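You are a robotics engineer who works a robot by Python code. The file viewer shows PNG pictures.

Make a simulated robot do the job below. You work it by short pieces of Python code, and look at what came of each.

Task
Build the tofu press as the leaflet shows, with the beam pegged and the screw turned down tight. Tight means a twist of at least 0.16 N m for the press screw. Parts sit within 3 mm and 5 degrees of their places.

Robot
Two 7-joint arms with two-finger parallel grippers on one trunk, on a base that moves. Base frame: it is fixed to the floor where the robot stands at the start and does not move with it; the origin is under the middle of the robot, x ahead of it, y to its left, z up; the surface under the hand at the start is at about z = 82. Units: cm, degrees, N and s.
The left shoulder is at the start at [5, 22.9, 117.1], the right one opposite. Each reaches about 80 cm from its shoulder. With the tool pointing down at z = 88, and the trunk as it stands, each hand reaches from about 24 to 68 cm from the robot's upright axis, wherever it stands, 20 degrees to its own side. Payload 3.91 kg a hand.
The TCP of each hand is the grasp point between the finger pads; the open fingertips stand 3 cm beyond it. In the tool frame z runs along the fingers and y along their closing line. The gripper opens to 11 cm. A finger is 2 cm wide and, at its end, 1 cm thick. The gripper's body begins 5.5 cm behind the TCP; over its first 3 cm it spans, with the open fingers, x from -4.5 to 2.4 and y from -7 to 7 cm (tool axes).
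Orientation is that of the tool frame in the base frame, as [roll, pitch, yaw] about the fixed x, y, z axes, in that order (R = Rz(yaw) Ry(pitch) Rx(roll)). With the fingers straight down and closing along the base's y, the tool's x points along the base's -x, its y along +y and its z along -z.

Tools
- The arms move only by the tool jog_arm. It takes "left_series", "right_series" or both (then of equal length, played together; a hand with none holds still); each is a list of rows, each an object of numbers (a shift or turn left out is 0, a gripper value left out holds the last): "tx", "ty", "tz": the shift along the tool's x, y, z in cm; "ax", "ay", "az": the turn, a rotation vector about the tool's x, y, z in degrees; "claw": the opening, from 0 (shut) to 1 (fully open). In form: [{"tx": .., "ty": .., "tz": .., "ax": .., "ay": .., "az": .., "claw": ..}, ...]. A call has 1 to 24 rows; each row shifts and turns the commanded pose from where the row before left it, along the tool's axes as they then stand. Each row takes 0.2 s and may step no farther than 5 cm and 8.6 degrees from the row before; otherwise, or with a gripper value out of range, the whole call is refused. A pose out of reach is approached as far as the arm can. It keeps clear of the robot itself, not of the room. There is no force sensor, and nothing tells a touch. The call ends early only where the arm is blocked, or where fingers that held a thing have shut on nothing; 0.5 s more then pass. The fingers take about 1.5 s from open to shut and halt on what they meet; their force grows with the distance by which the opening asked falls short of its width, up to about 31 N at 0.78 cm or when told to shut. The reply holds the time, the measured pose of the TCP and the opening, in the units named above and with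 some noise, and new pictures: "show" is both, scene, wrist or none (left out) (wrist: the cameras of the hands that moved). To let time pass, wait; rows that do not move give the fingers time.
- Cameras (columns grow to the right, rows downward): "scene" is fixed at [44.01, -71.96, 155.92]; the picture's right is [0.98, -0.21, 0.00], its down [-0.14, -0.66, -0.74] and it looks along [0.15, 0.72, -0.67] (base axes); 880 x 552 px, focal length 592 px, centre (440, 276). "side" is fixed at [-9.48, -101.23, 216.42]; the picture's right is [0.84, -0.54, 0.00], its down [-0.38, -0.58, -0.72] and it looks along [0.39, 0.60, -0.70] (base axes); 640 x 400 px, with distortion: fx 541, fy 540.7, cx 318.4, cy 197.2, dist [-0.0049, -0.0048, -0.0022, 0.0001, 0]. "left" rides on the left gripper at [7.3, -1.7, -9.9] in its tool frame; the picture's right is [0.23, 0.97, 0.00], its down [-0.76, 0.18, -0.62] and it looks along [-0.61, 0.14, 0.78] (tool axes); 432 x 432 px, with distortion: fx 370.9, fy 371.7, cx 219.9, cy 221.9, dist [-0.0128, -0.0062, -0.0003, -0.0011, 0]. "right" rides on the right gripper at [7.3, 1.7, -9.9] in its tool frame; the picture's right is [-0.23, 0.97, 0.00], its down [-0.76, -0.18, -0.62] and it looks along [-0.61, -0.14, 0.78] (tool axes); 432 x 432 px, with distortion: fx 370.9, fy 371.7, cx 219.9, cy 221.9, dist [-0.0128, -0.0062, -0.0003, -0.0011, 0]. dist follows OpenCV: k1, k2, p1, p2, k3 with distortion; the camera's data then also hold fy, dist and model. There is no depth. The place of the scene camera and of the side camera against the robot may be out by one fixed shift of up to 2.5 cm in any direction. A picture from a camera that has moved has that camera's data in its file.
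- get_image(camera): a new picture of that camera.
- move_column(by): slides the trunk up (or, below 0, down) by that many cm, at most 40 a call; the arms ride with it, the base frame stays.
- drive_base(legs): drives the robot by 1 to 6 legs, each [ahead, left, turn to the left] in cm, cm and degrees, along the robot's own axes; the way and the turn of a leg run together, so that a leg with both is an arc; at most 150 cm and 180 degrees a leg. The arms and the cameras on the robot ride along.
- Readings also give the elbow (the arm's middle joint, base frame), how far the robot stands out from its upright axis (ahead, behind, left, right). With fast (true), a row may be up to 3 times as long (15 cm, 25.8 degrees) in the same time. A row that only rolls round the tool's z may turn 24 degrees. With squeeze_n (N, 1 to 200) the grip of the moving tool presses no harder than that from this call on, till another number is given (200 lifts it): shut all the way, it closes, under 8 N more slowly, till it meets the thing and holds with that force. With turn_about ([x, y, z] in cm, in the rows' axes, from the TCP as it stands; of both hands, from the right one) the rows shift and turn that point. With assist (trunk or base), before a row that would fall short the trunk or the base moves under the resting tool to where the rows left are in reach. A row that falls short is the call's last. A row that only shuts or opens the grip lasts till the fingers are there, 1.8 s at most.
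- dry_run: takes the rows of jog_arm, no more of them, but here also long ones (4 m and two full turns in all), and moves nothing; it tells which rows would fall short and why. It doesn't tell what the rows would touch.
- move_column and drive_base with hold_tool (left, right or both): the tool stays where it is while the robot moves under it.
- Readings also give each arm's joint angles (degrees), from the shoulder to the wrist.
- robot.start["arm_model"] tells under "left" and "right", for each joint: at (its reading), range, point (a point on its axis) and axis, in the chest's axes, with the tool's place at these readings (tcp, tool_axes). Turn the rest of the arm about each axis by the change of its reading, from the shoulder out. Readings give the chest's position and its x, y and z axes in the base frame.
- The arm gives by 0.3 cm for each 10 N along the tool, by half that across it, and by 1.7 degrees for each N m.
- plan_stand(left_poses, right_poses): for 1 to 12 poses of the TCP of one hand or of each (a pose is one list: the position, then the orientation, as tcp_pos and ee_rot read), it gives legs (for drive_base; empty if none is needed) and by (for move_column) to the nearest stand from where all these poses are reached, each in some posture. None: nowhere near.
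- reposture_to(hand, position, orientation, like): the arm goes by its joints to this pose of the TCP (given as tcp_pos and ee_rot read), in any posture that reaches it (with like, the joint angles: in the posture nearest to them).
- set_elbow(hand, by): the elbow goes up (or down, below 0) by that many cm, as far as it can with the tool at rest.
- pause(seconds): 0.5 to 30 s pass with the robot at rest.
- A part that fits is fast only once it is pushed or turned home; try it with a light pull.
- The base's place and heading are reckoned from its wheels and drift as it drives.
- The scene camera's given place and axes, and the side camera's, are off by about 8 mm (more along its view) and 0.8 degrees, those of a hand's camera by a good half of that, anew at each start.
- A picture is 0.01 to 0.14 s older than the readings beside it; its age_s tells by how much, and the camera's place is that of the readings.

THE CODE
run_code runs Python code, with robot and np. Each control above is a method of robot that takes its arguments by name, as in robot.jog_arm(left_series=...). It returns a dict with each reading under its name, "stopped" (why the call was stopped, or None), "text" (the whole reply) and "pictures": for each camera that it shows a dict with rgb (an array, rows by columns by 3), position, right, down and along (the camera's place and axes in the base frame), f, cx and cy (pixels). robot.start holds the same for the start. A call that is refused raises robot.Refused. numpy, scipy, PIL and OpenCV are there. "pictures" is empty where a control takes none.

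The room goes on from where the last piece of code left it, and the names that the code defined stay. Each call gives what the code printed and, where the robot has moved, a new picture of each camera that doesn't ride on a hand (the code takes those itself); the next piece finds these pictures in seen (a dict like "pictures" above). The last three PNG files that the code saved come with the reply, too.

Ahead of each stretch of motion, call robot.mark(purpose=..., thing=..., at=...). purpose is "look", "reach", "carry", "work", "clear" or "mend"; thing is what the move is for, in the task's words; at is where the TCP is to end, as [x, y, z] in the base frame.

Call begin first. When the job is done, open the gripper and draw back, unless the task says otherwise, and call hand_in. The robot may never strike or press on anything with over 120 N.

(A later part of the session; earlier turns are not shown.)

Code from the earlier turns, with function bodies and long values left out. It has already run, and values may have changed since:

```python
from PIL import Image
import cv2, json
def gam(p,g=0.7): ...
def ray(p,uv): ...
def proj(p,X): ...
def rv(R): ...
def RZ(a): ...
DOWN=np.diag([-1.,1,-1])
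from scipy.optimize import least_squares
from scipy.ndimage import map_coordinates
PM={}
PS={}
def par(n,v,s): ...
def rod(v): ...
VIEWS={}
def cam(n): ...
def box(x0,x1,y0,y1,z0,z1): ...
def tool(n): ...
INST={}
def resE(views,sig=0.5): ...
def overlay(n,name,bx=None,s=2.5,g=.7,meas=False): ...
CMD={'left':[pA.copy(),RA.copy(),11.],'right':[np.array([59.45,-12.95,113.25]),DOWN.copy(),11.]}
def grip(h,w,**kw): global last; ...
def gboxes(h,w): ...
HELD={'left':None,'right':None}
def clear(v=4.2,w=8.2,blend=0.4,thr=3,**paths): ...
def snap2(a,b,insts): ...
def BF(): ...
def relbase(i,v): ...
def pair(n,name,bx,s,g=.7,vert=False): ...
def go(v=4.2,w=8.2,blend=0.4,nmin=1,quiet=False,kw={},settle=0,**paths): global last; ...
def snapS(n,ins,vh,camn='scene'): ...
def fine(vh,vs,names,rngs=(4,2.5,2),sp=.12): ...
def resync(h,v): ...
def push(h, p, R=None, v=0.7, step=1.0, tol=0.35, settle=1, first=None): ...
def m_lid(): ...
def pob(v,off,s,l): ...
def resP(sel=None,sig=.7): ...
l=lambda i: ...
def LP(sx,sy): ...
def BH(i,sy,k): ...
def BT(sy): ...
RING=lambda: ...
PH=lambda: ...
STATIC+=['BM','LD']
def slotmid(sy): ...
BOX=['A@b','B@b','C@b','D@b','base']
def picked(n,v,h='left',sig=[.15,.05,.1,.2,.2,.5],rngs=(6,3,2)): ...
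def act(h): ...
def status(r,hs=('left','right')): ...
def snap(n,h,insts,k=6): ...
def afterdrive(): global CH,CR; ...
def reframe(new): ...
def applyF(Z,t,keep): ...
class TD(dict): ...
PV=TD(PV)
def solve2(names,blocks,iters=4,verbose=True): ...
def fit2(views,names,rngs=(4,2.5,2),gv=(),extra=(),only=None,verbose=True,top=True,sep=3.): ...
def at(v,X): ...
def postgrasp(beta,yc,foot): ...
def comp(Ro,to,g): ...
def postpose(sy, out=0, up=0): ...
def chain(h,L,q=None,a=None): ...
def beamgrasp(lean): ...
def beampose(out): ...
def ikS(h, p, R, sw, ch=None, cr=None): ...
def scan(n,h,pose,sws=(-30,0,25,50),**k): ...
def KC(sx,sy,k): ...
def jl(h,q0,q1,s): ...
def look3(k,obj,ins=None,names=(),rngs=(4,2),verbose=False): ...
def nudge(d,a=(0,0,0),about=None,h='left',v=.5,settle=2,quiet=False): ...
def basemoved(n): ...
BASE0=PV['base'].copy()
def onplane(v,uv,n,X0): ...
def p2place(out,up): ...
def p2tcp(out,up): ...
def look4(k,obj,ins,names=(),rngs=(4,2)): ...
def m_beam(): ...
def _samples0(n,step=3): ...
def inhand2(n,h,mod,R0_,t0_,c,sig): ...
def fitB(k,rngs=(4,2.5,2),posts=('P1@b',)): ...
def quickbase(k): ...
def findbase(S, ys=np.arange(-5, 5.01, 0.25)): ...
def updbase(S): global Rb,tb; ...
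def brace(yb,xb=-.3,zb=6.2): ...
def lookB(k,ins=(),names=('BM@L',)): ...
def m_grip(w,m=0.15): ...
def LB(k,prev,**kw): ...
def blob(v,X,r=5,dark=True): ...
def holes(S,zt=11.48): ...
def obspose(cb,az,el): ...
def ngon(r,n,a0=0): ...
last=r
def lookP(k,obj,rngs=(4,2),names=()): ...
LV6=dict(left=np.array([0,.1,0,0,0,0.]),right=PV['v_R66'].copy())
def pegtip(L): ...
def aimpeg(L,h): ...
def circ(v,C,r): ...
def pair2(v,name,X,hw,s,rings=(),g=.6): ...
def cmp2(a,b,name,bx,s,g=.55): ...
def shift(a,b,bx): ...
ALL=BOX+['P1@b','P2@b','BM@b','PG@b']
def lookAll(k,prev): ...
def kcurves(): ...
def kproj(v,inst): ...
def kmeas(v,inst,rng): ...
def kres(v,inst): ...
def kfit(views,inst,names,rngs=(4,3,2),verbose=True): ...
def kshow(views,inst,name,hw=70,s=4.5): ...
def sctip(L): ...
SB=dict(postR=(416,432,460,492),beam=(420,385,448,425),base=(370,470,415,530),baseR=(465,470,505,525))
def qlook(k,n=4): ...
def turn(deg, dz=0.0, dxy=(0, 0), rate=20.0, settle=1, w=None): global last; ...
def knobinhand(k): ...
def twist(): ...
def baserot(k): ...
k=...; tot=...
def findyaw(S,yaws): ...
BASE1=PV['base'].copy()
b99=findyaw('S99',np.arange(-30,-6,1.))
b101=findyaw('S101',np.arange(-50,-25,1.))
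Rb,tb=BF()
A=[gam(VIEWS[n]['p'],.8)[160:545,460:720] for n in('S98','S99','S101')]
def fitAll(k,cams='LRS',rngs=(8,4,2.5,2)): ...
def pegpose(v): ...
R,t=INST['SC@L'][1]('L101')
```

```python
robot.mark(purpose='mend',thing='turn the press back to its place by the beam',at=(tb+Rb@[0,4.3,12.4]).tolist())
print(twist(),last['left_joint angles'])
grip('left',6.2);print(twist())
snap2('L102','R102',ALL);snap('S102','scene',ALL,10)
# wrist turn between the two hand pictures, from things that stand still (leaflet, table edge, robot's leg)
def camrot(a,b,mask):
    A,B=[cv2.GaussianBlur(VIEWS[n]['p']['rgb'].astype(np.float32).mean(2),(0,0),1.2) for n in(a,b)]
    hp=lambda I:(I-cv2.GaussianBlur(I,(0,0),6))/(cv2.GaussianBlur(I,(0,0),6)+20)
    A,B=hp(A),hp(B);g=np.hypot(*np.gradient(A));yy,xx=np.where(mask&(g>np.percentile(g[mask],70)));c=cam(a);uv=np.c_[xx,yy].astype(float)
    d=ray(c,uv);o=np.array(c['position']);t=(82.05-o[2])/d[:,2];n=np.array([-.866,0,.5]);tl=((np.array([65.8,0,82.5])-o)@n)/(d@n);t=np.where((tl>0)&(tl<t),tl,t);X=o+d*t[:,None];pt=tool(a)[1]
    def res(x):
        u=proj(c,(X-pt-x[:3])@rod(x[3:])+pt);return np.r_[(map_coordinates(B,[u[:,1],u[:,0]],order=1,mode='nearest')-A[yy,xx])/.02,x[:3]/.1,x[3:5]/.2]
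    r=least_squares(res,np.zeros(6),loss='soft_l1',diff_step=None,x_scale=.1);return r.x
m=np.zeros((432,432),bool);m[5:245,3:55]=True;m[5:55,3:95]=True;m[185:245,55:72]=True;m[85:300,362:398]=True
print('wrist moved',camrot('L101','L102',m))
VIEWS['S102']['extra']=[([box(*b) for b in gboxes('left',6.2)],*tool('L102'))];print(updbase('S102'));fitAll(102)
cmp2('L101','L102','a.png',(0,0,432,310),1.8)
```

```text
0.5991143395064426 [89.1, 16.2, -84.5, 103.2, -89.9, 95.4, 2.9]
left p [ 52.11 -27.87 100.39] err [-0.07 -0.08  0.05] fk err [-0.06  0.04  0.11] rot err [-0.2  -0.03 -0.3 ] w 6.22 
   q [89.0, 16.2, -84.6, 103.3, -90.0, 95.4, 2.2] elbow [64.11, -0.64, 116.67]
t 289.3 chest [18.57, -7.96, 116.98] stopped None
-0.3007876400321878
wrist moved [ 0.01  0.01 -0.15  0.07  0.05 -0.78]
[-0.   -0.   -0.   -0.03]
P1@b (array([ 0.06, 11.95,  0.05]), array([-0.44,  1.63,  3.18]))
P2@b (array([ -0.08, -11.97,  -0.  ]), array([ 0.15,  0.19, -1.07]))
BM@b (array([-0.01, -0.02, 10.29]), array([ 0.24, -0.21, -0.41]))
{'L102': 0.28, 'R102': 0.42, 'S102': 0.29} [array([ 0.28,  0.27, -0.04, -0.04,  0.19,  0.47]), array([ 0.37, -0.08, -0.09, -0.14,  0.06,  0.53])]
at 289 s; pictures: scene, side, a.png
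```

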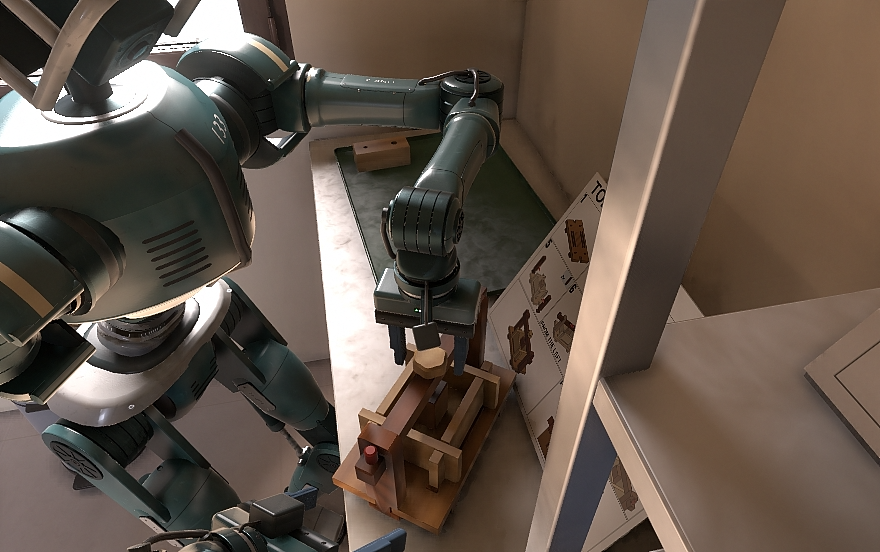

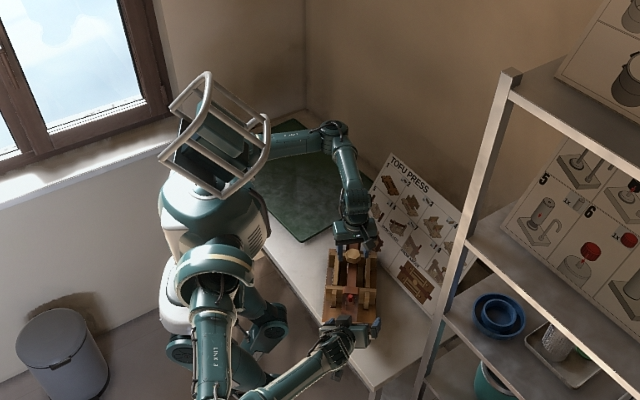

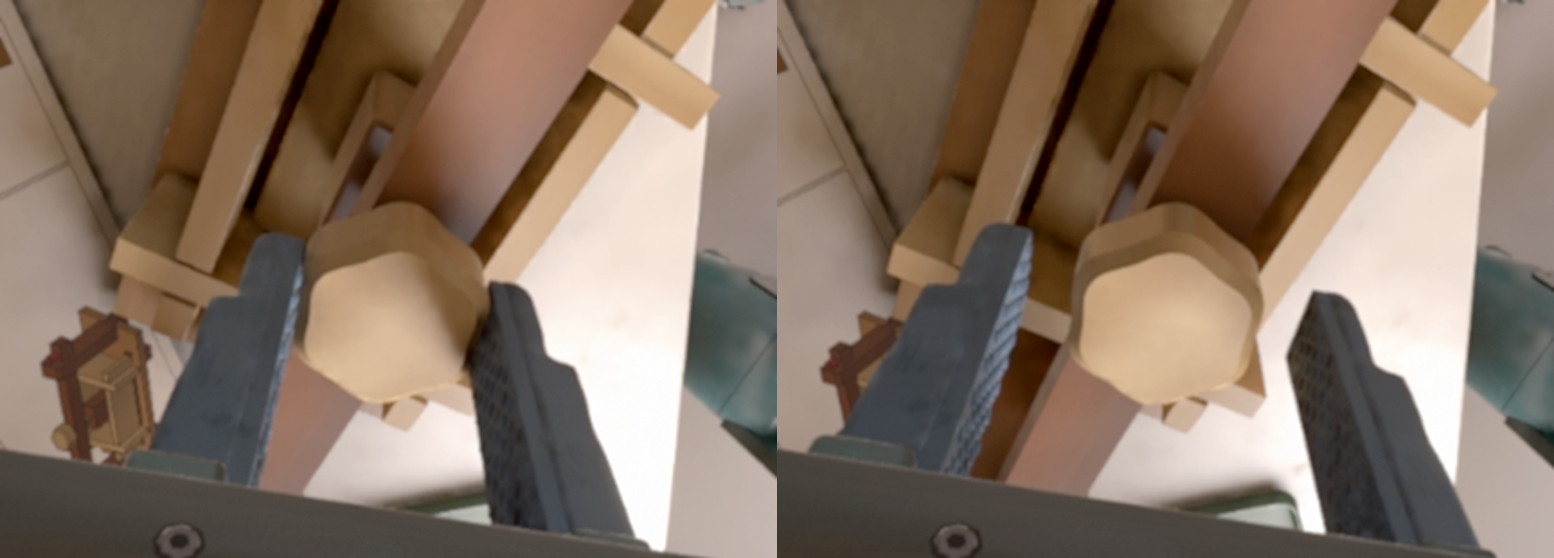

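```python
def knobonbeam(L,guess=None):
    if 'KB' not in PV or guess is not None: par('KB',guess,[.15,.1,.2,10])
    def f(v): R,t=INST['BM@b'][1](v);return R@RZ(PV['KB'][3]),t+R@(PV['KB'][:3]+[0,0,1.2])
    INST['SC@b']=('screw',f);r=kfit([L],'SC@b',['KB'],rngs=(6,4,2),verbose=False);print('knob on beam',PV['KB'],r)
R,t=INST['SC@L'][1]('L102');Rm,tm=INST['BM@b'][1]('L102');a=np.degrees(np.arctan2(*(Rm.T@R)[1::-1,0]))%60
knobonbeam('L102',[-.05,0,.45,a])
LV6['left']=PV['v_L102'].copy();LV6['right']=PV['v_R102'].copy()
Rt,pt=tool('L102');p,Rc,_=CMD['left'];off=pt-p;dyaw=np.degrees(rv(Rt@Rc.T))[2];print(off,dyaw)
yawB=PV['base'][3]-.41;RgB=RZ(90+yawB-dyaw)@DOWN;C0=tb+Rb@[-.01,0,0]-off*[1,1,0]
def bgrip(yaw,z=12.4,y=4.3): return C0+RZ(yaw)@[0,y,z-off[2]],RZ(90+yaw-dyaw)@DOWN
path=[(bgrip(yawB,15.0,2.6)[0],RgB,6.2),(bgrip(yawB,14.,4.3)[0],RgB,5.),(*bgrip(yawB),3.8)]
HELD['left']=None;STATIC.append('SC@b');clear(left=path,thr=4,v=1.2)
```

```text
knob on beam [-0.08  0.03  0.49 17.62] {'L102': (125, 0.36)}
[0.16 0.29 0.03] 0.2035983912581406
clearance {('left', 'BM@b'): (0.62, '12/12'), ('left', 'SC@b'): (0.43, '6/12'), ('left', 'LD@b'): (2.4, '12/12'), ('left', 'A@b'): (3.57, '12/12'), ('left', 'B@b'): (3.53, '12/12'), ('left', 'D@b'): (3.41, '12/12')}
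at 289 s; pictures: none, as the robot has not moved
```

```python
go(left=path,v=1.2,w=5,settle=2)
snap2('L103','R103',ALL+['SC@b']);n='v_L103';PV[n]=LV6['left'].copy();PM[n]=PV[n].copy();PS[n]=np.array([.2,.2,.2,.15,.15,.2])
fit2(['L103'],[n],rngs=(5,3,2),top=False,only=BOX+['BM@b'],verbose=False)
Rt,pt=tool('L103');Rm,tm=INST['BM@b'][1]('L103');print('TCP on beam',Rm.T@(pt-tm),np.degrees(rv(Rm.T@Rt@np.diag([1,-1,-1.]))));knobonbeam('L103');overlay('L103','a.png',s=2.3)
```

```text
left p [ 54.85 -24.39  97.48] err [-0.02  0.17 -0.04] fk err [-0.12  0.08  0.14] rot err [-0.08  0.06 -0.26] w 3.81 
   q [85.9, 24.0, -86.2, 107.5, -92.9, 93.0, -15.8] elbow [64.73, 3.71, 115.1]
t 291.2 chest [18.57, -7.96, 116.98] stopped None
TCP on beam [-4.36 -0.07  2.11] [-0.27 -0.52 -0.21]
knob on beam [-0.14  0.01  0.45 17.49] {'L103': (96, 0.28)}
at 291 s; pictures: scene, side, a.png
```

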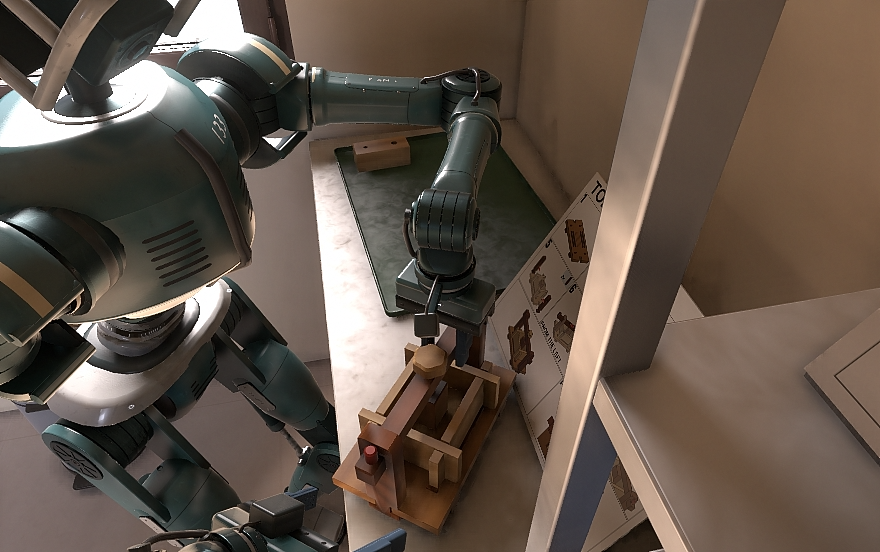

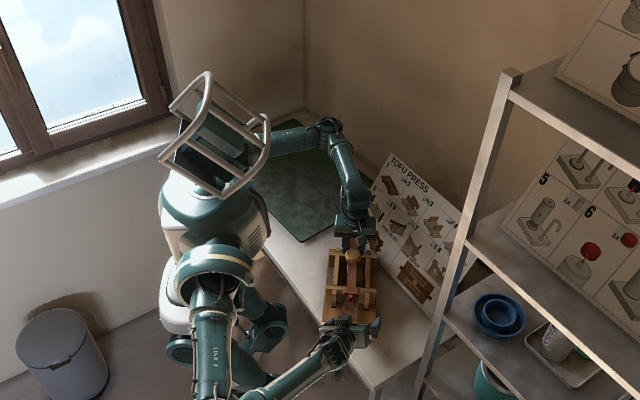

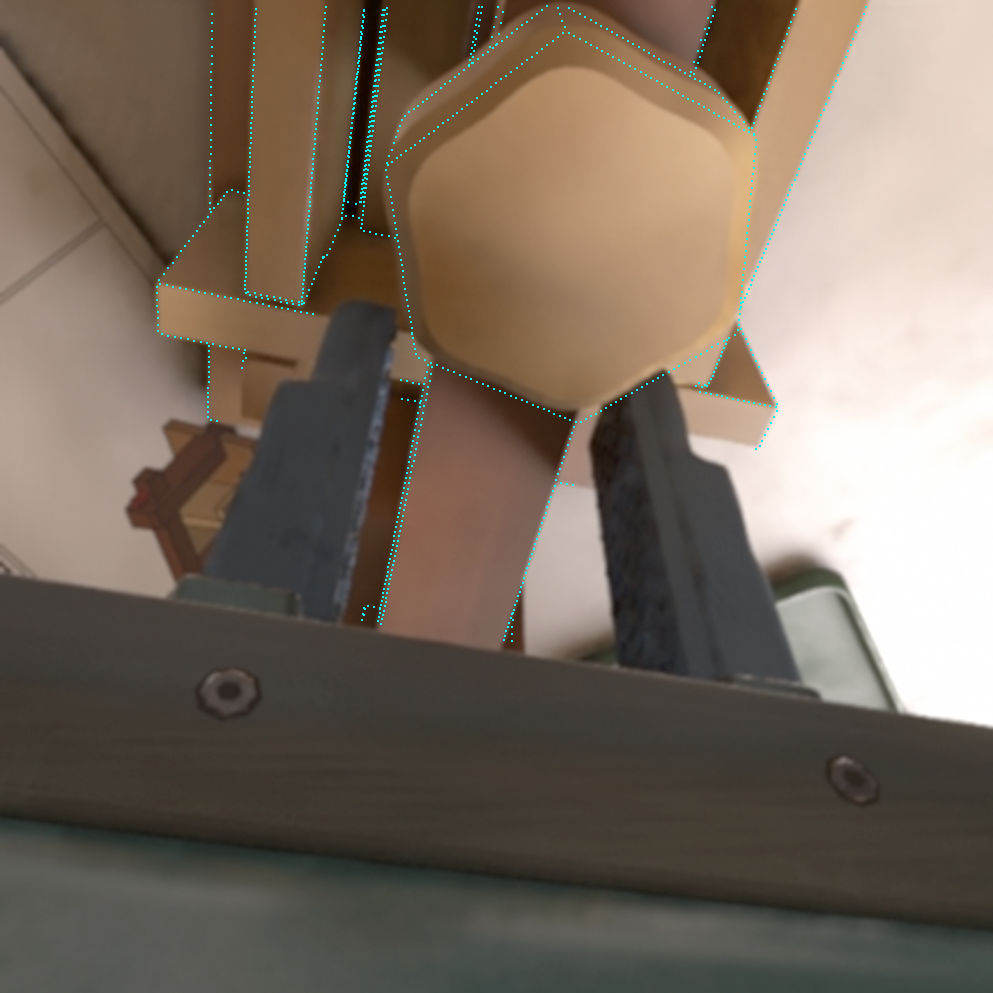

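```python
robot.mark(purpose='mend',thing='turn the press back to its place by the beam',at=bgrip(yawB+32)[0].tolist())
grip('left',0)
go(left=[bgrip(yawB+a) for a in np.linspace(0,34.5,8)[1:]],w=3.2,v=1,settle=2)
def lookF(k,yaws):
    global Rb,tb
    ins=ALL+['SC@b'];snap2(f'L{k}',f'R{k}',ins);snap(f'S{k}','scene',ins,10);VIEWS[f'S{k}']['extra']=[([box(*b) for b in gboxes('left',last['left_width'])],*tool(f'L{k}'))]
    PV['base']=findyaw(f'S{k}',yaws);PM['base']=PV['base'].copy();Rb,tb=BF();print('base from start',PV['base']-BASE0);fitAll(k)
PV['BM@b'][5]+=1.6;PV['P1@b'][4]-=2.8;PV['P2@b'][4]+=1
lookF(104,np.arange(-14,0,1.));knobonbeam('L104');overlay('L104','a.png',s=2.3);overlay('R104','b.png',s=2.3)
```

```text
left p [ 54.87 -24.39  97.47] err [ 0.    0.17 -0.05] fk err [-0.07  0.06  0.13] rot err [-0.01  0.14 -0.16] w 2.34 
   q [85.9, 24.0, -86.2, 107.4, -92.9, 93.0, -15.8] elbow [64.73, 3.71, 115.1]
t 292.0 chest [18.57, -7.96, 116.98] stopped None
left p [ 52.52 -23.68  97.5 ] err [ 0.02 -0.06 -0.02] fk err [-0.07 -0.01  0.2 ] rot err [-0.1   0.01 -0.66] w 2.34 
   q [85.1, 23.7, -85.5, 112.1, -93.3, 94.0, 23.2] elbow [64.94, 3.88, 114.56]
t 295.1 chest [18.56, -7.95, 116.98] stopped None
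base from start [-0.19 -1.29 -0.    0.26]
P1@b (array([-0.04, 11.99,  0.08]), array([-0.18, -0.83,  0.75]))
P2@b (array([ -0.04, -12.08,   0.06]), array([-0.18,  1.59,  0.61]))
BM@b (array([-0.01, -0.24, 10.32]), array([ 0.01, -0.26,  1.26]))
{'L104': 0.37, 'R104': 0.39, 'S104': 0.29} [array([ 0.16,  0.31, -0.03, -0.07,  0.07,  0.33]), array([ 0.22, -0.06, -0.1 , -0.03,  0.06,  0.22])]
knob on beam [ 0.03  0.06  0.92 16.66] {'L104': (54, 0.7)}
at 295 s; pictures: scene, side, a.png, b.png
```

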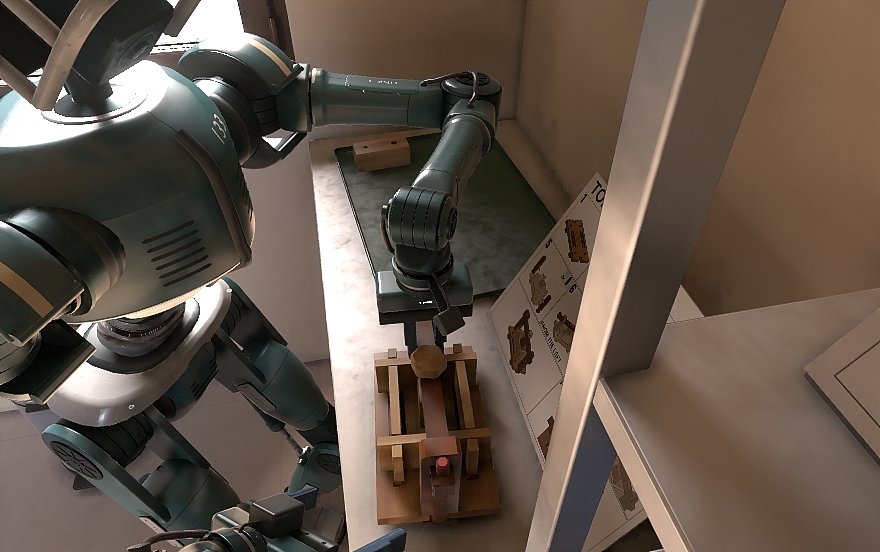

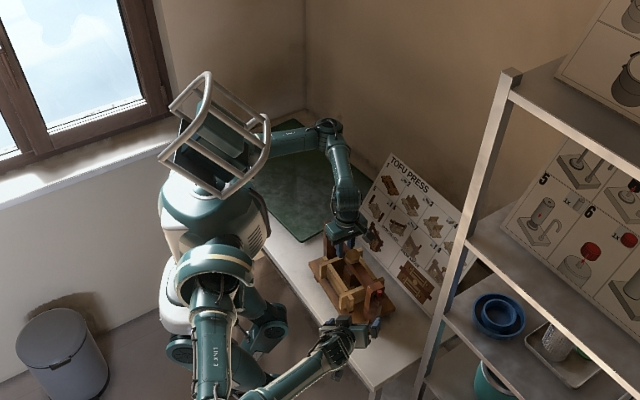

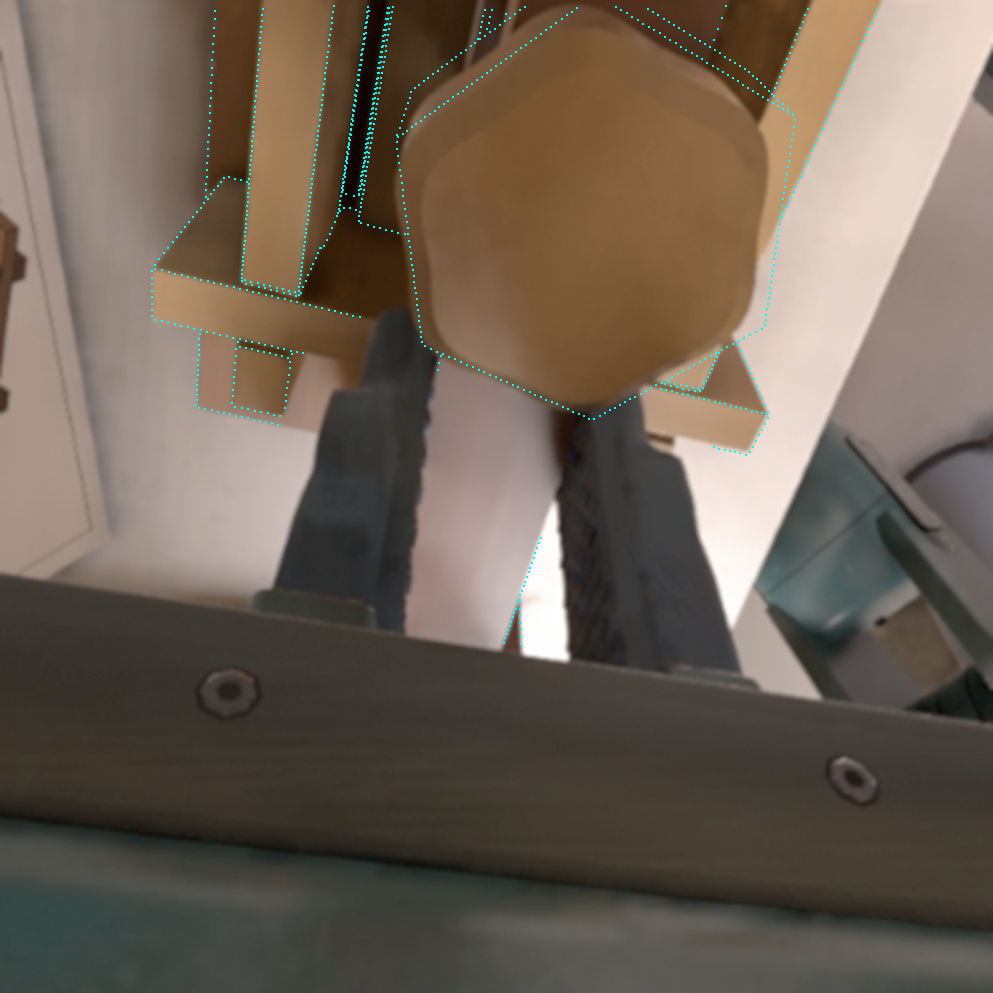

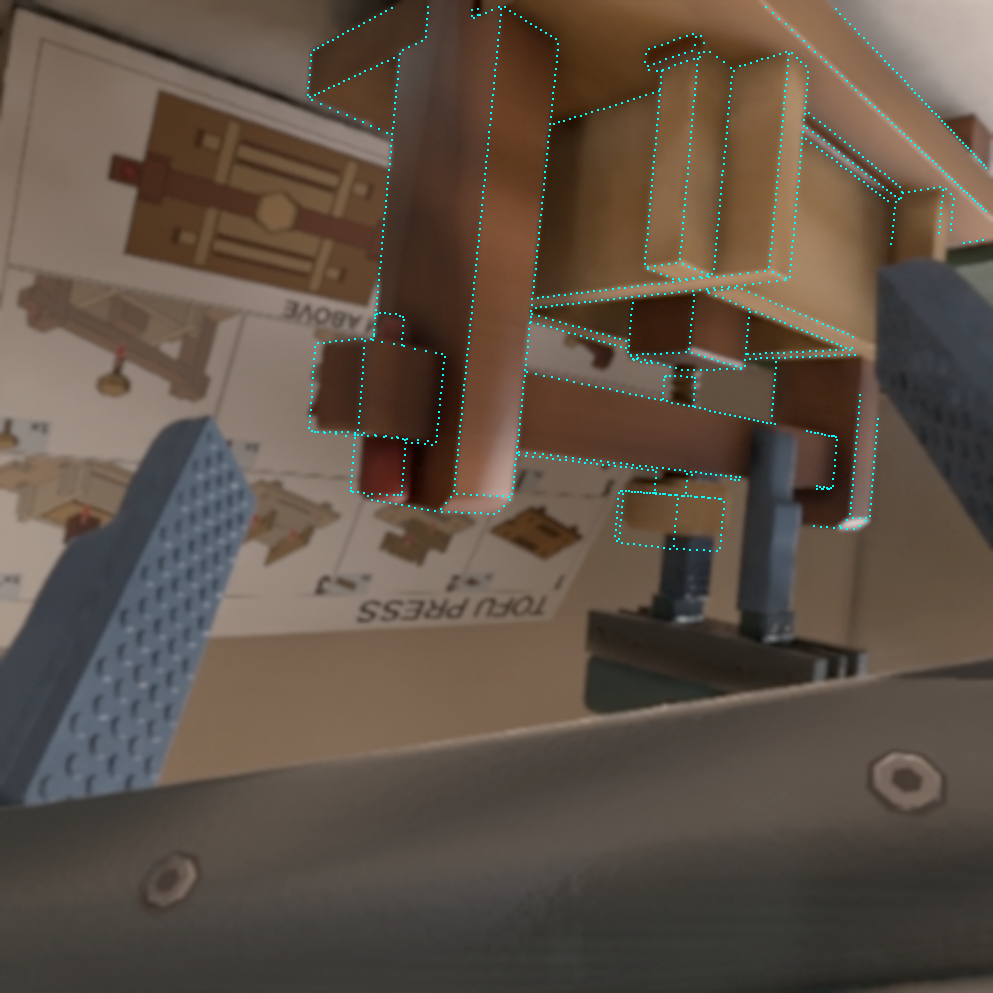

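```python
go(left=[bgrip(yawB+31.9,12.33)],w=1.5,v=1,settle=2)
PV['KB']=np.array([-.1,0,.33,17.5]);PV['BM@b'][5]-=1.2;PV['P1@b'][4]+=.8;PV['P2@b'][4]-=1.4
lookF(105,np.arange(-9,-4,1.));knobonbeam('L105');overlay('R105','b.png',s=2.3);pair('S105','a.png',(365,330,515,535),4.5)
pair('R105','c.png',(125,0,265,70),8,vert=True,g=.5)
```

```text
left p [ 52.71 -23.74  97.61] err [ 0.02 -0.1   0.16] fk err [-0.02  0.    0.19] rot err [-0.09  0.11  0.24] w 2.34 
   q [85.0, 23.9, -85.5, 111.6, -93.1, 93.9, 20.9] elbow [64.94, 3.88, 114.56]
t 296.4 chest [18.54, -7.95, 116.98] stopped None
base from start [-0.19 -1.29 -0.    0.24]
P1@b (array([-0.01, 12.01,  0.06]), array([0.  , 0.94, 0.33]))
P2@b (array([ -0.03, -12.06,   0.  ]), array([-0.1 ,  0.46,  0.35]))
BM@b (array([ 0.1 , -0.27, 10.27]), array([ 0.13,  0.09, -0.05]))
{'L105': 0.39, 'R105': 0.4, 'S105': 0.27} [array([ 0.12,  0.27, -0.04, -0.04,  0.08,  0.28]), array([ 0.21, -0.05, -0.08, -0.05,  0.07,  0.2 ])]
knob on beam [-0.    0.12  0.47 17.42] {'L105': (61, 0.68)}
at 296 s; pictures: scene, side, b.png, a.png, c.png
```

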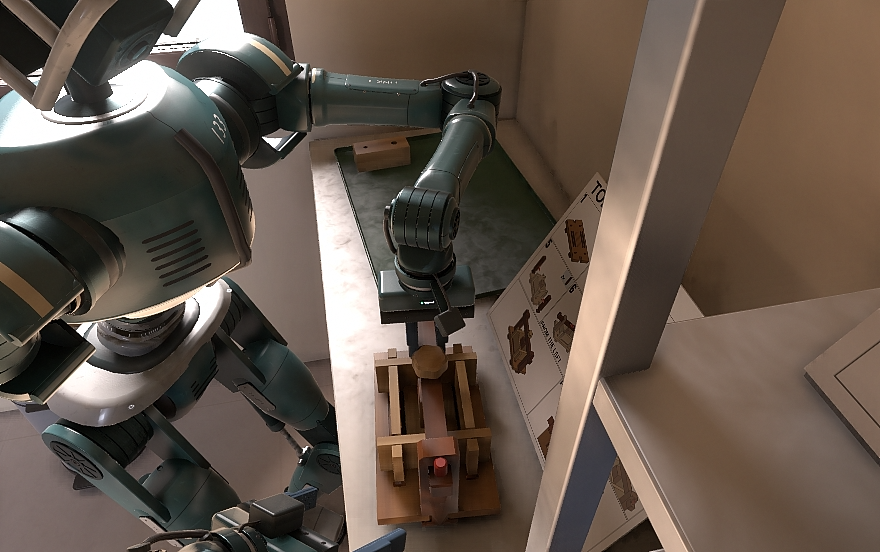

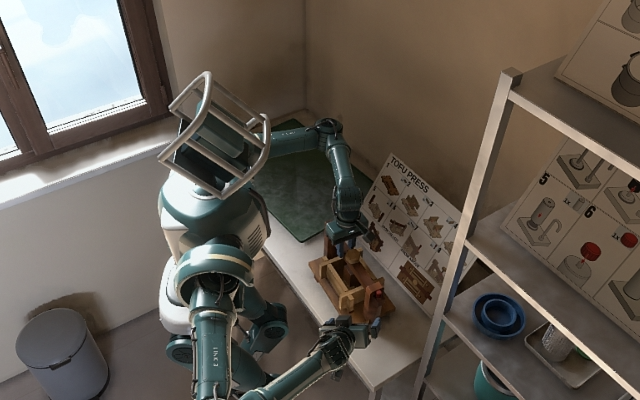

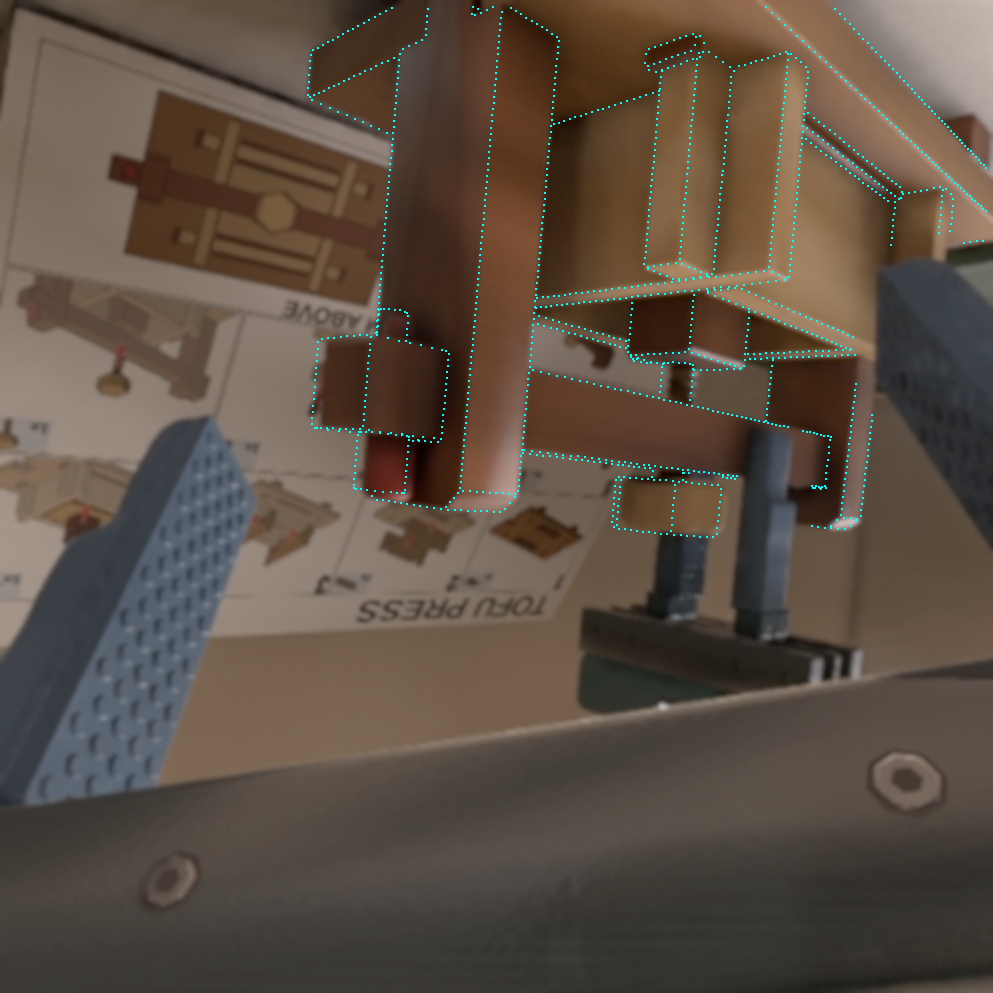

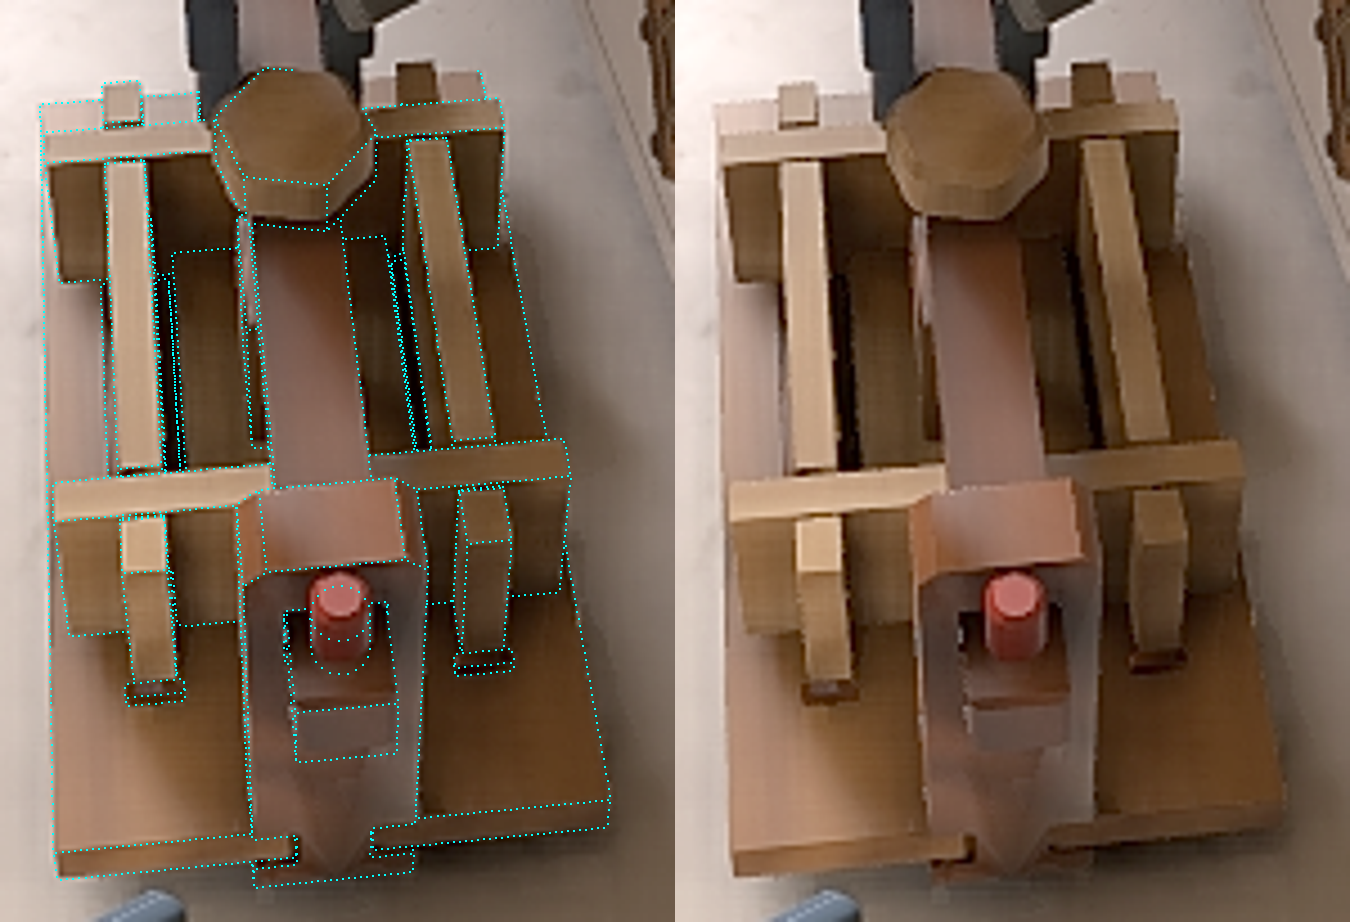

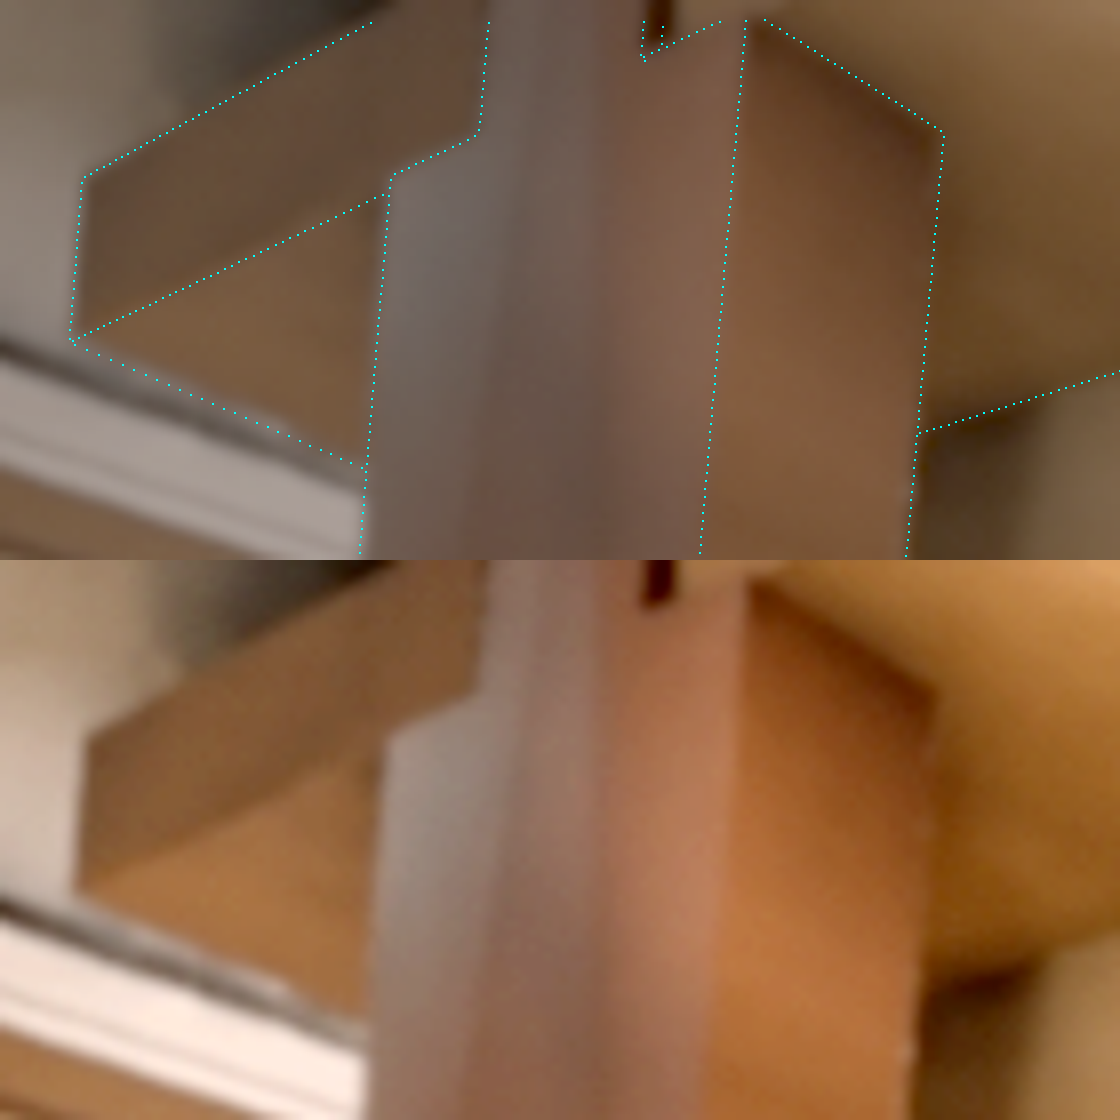

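```python
p,R,_=CMD['left']
p1=p+Rb@np.array([0,0.3,5.0]);p2=p+Rb@np.array([0,1.5,10.0]);p3=p+Rb@np.array([0,8,16.0])
print(p1,p2,p3)
robot.mark(purpose='clear',thing='beam',at=[float(x) for x in p3])
grip('left',4.2)
r=go(left=[(p1,R,4.2),(p2,R,6),(p3,R,11)],v=3.0,settle=1)
lookF(106,np.arange(-9,-4,1.))
```

```text
[ 52.73 -23.34 102.45] [ 52.86 -22.15 107.45] [ 53.62 -15.69 113.45]
left p [ 52.74 -23.65  97.47] err [ 0.05 -0.01  0.02] fk err [-0.04 -0.04  0.09] rot err [-0.11 -0.09 -0.16] w 4.23 
   q [85.0, 23.8, -85.7, 111.8, -93.6, 93.8, 20.6] elbow [64.94, 3.88, 114.56]
t 297.0 chest [18.56, -7.96, 116.98] stopped None
left p [ 53.63 -15.77 113.47] err [ 0.01 -0.08  0.02] fk err [-0.04 -0.06  0.06] rot err [-0.   -0.   -0.26] w 10.99 
   q [107.4, 36.8, -78.2, 117.6, -66.8, 102.5, 17.7] elbow [64.46, 11.51, 124.86]
t 299.1 chest [18.57, -7.96, 116.99] stopped None
base from start [-0.19 -1.29 -0.    0.25]
P1@b (array([-0.02, 12.05,  0.04]), array([0.05, 0.11, 0.04]))
P2@b (array([ -0.04, -12.08,   0.01]), array([-0.19,  0.45,  0.36]))
BM@b (array([ 0.05, -0.15, 10.23]), array([0.09, 0.82, 0.09]))
{'L106': 0.35, 'R106': 0.4, 'S106': 0.28} [array([ 0.16,  0.22, -0.08,  0.12,  0.15,  0.46]), array([ 0.23, -0.08, -0.11, -0.02, -0.  ,  0.28])]
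at 299 s; pictures: scene, side
```

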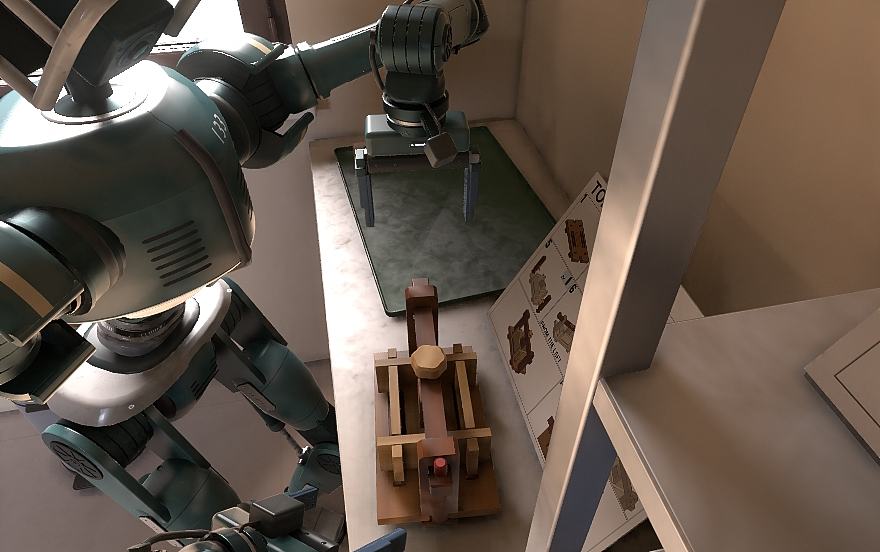

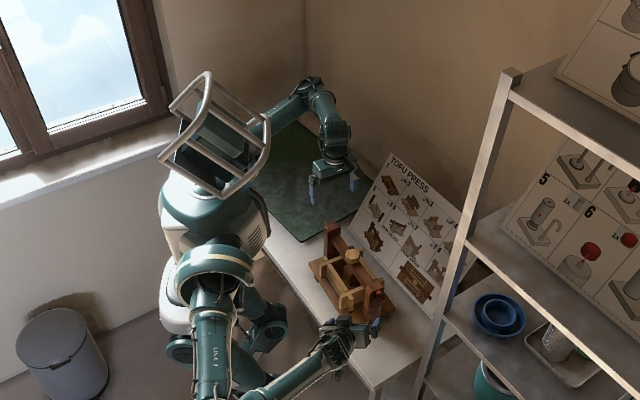

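```python
print(ALL,BOX)
from PIL import Image
ims=[robot.get_image(camera=c)['pictures'][c]['rgb'] for c in('left','right')]
Image.fromarray(np.hstack(ims)).resize((1728,864),Image.LANCZOS).save('fin_hands.png')
s=robot.get_image(camera='scene')['pictures']['scene']['rgb']
Image.fromarray(s[260:552,330:560]).resize((920,1168),Image.LANCZOS).save('fin_scene.png')
```

```text
['A@b', 'B@b', 'C@b', 'D@b', 'base', 'LD@b', 'P1@b', 'P2@b', 'BM@b', 'PG@b'] ['A@b', 'B@b', 'C@b', 'D@b', 'base', 'LD@b']
at 299 s; pictures: fin_hands.png, fin_scene.png
```

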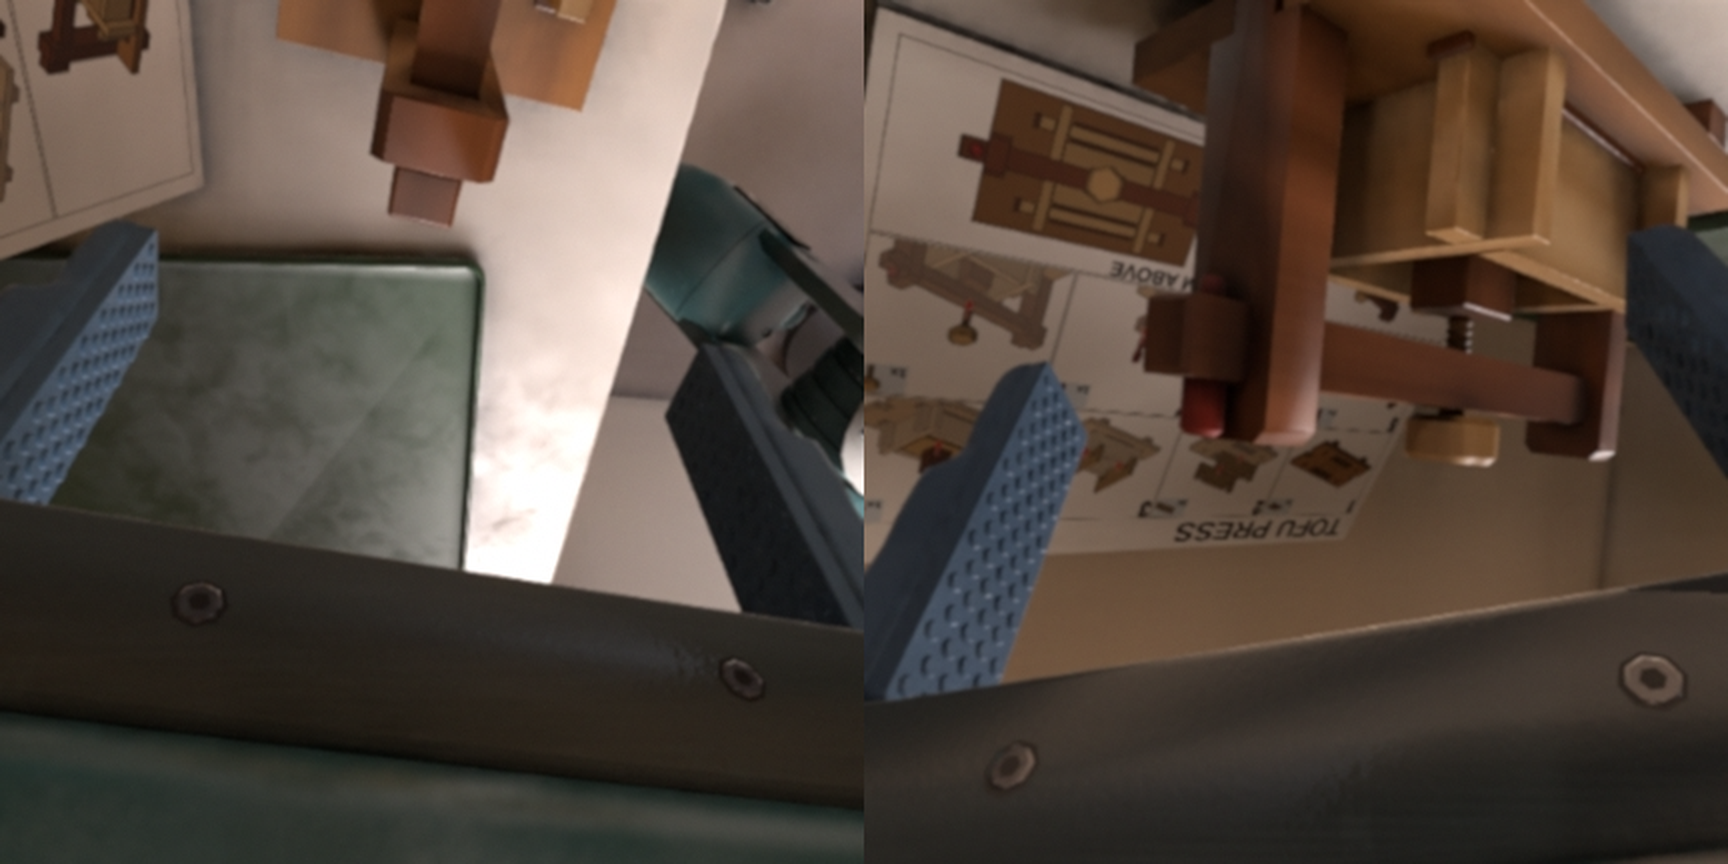

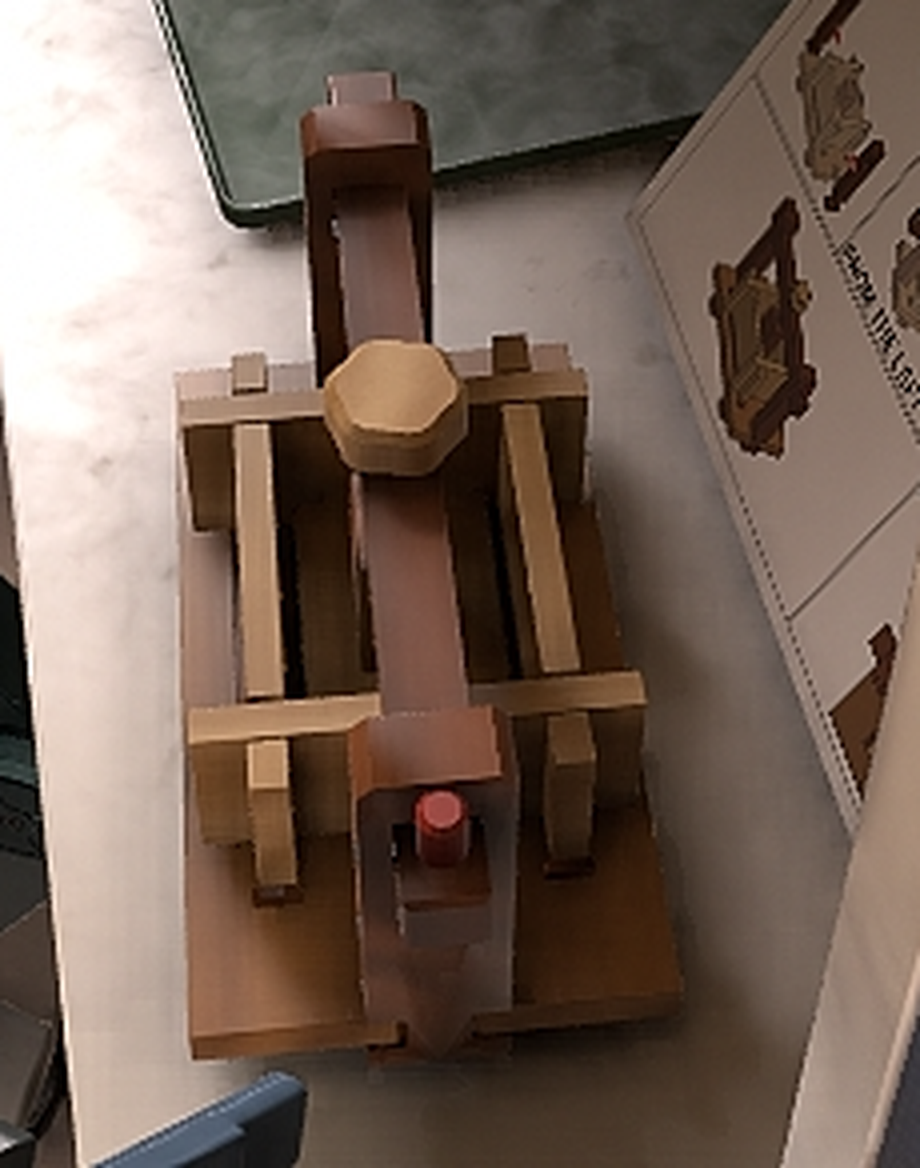

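```python
print('KB before',PV['KB'])
kb0=PV['KB'].copy()
try:
    knobonbeam('S106')
except Exception as e: print(e)
for n in ALL:
    if n!='base': print(n,relbase(n,'S106'))
pair('S106','fin_ov.png',(360,265,520,540),4)
pair('R106','fin_ovR.png',(120,0,420,260),3)
# right-hand clearance
p,R,_=CMD['right']
for s in(-1,1):
    print('right fingertip in press frame',Rb.T@(p+R@np.array([0,s*6,3])-tb))
```

```text
KB before [-0.    0.12  0.47 17.42]
unsupported operand type(s) for /: 'NoneType' and 'int'
A@b (array([-4.6 ,  0.03,  2.99]), array([-0.  ,  0.  ,  0.09]))
B@b (array([4.62, 0.01, 3.  ]), array([-0.01, -0.01, -0.  ]))
C@b (array([ 0.07, -6.14,  3.  ]), array([-0.01,  0.  ,  0.07]))
D@b (array([0.01, 6.15, 3.  ]), array([ 0.  ,  0.  , -0.04]))
LD@b (array([0., 0., 0.]), array([0., 0., 0.]))
P1@b (array([-0.02, 12.05,  0.04]), array([0.05, 0.11, 0.04]))
P2@b (array([ -0.04, -12.08,   0.01]), array([-0.19,  0.45,  0.36]))
BM@b (array([ 0.05, -0.15, 10.23]), array([0.09, 0.82, 0.09]))
PG@b (array([  0.09, -14.05,  11.41]), array([0.09, 0.82, 0.09]))
right fingertip in press frame [ -4.57 -21.33  12.61]
right fingertip in press frame [-13.76 -14.34   9.32]
at 299 s; pictures: fin_ov.png, fin_ovR.png
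```

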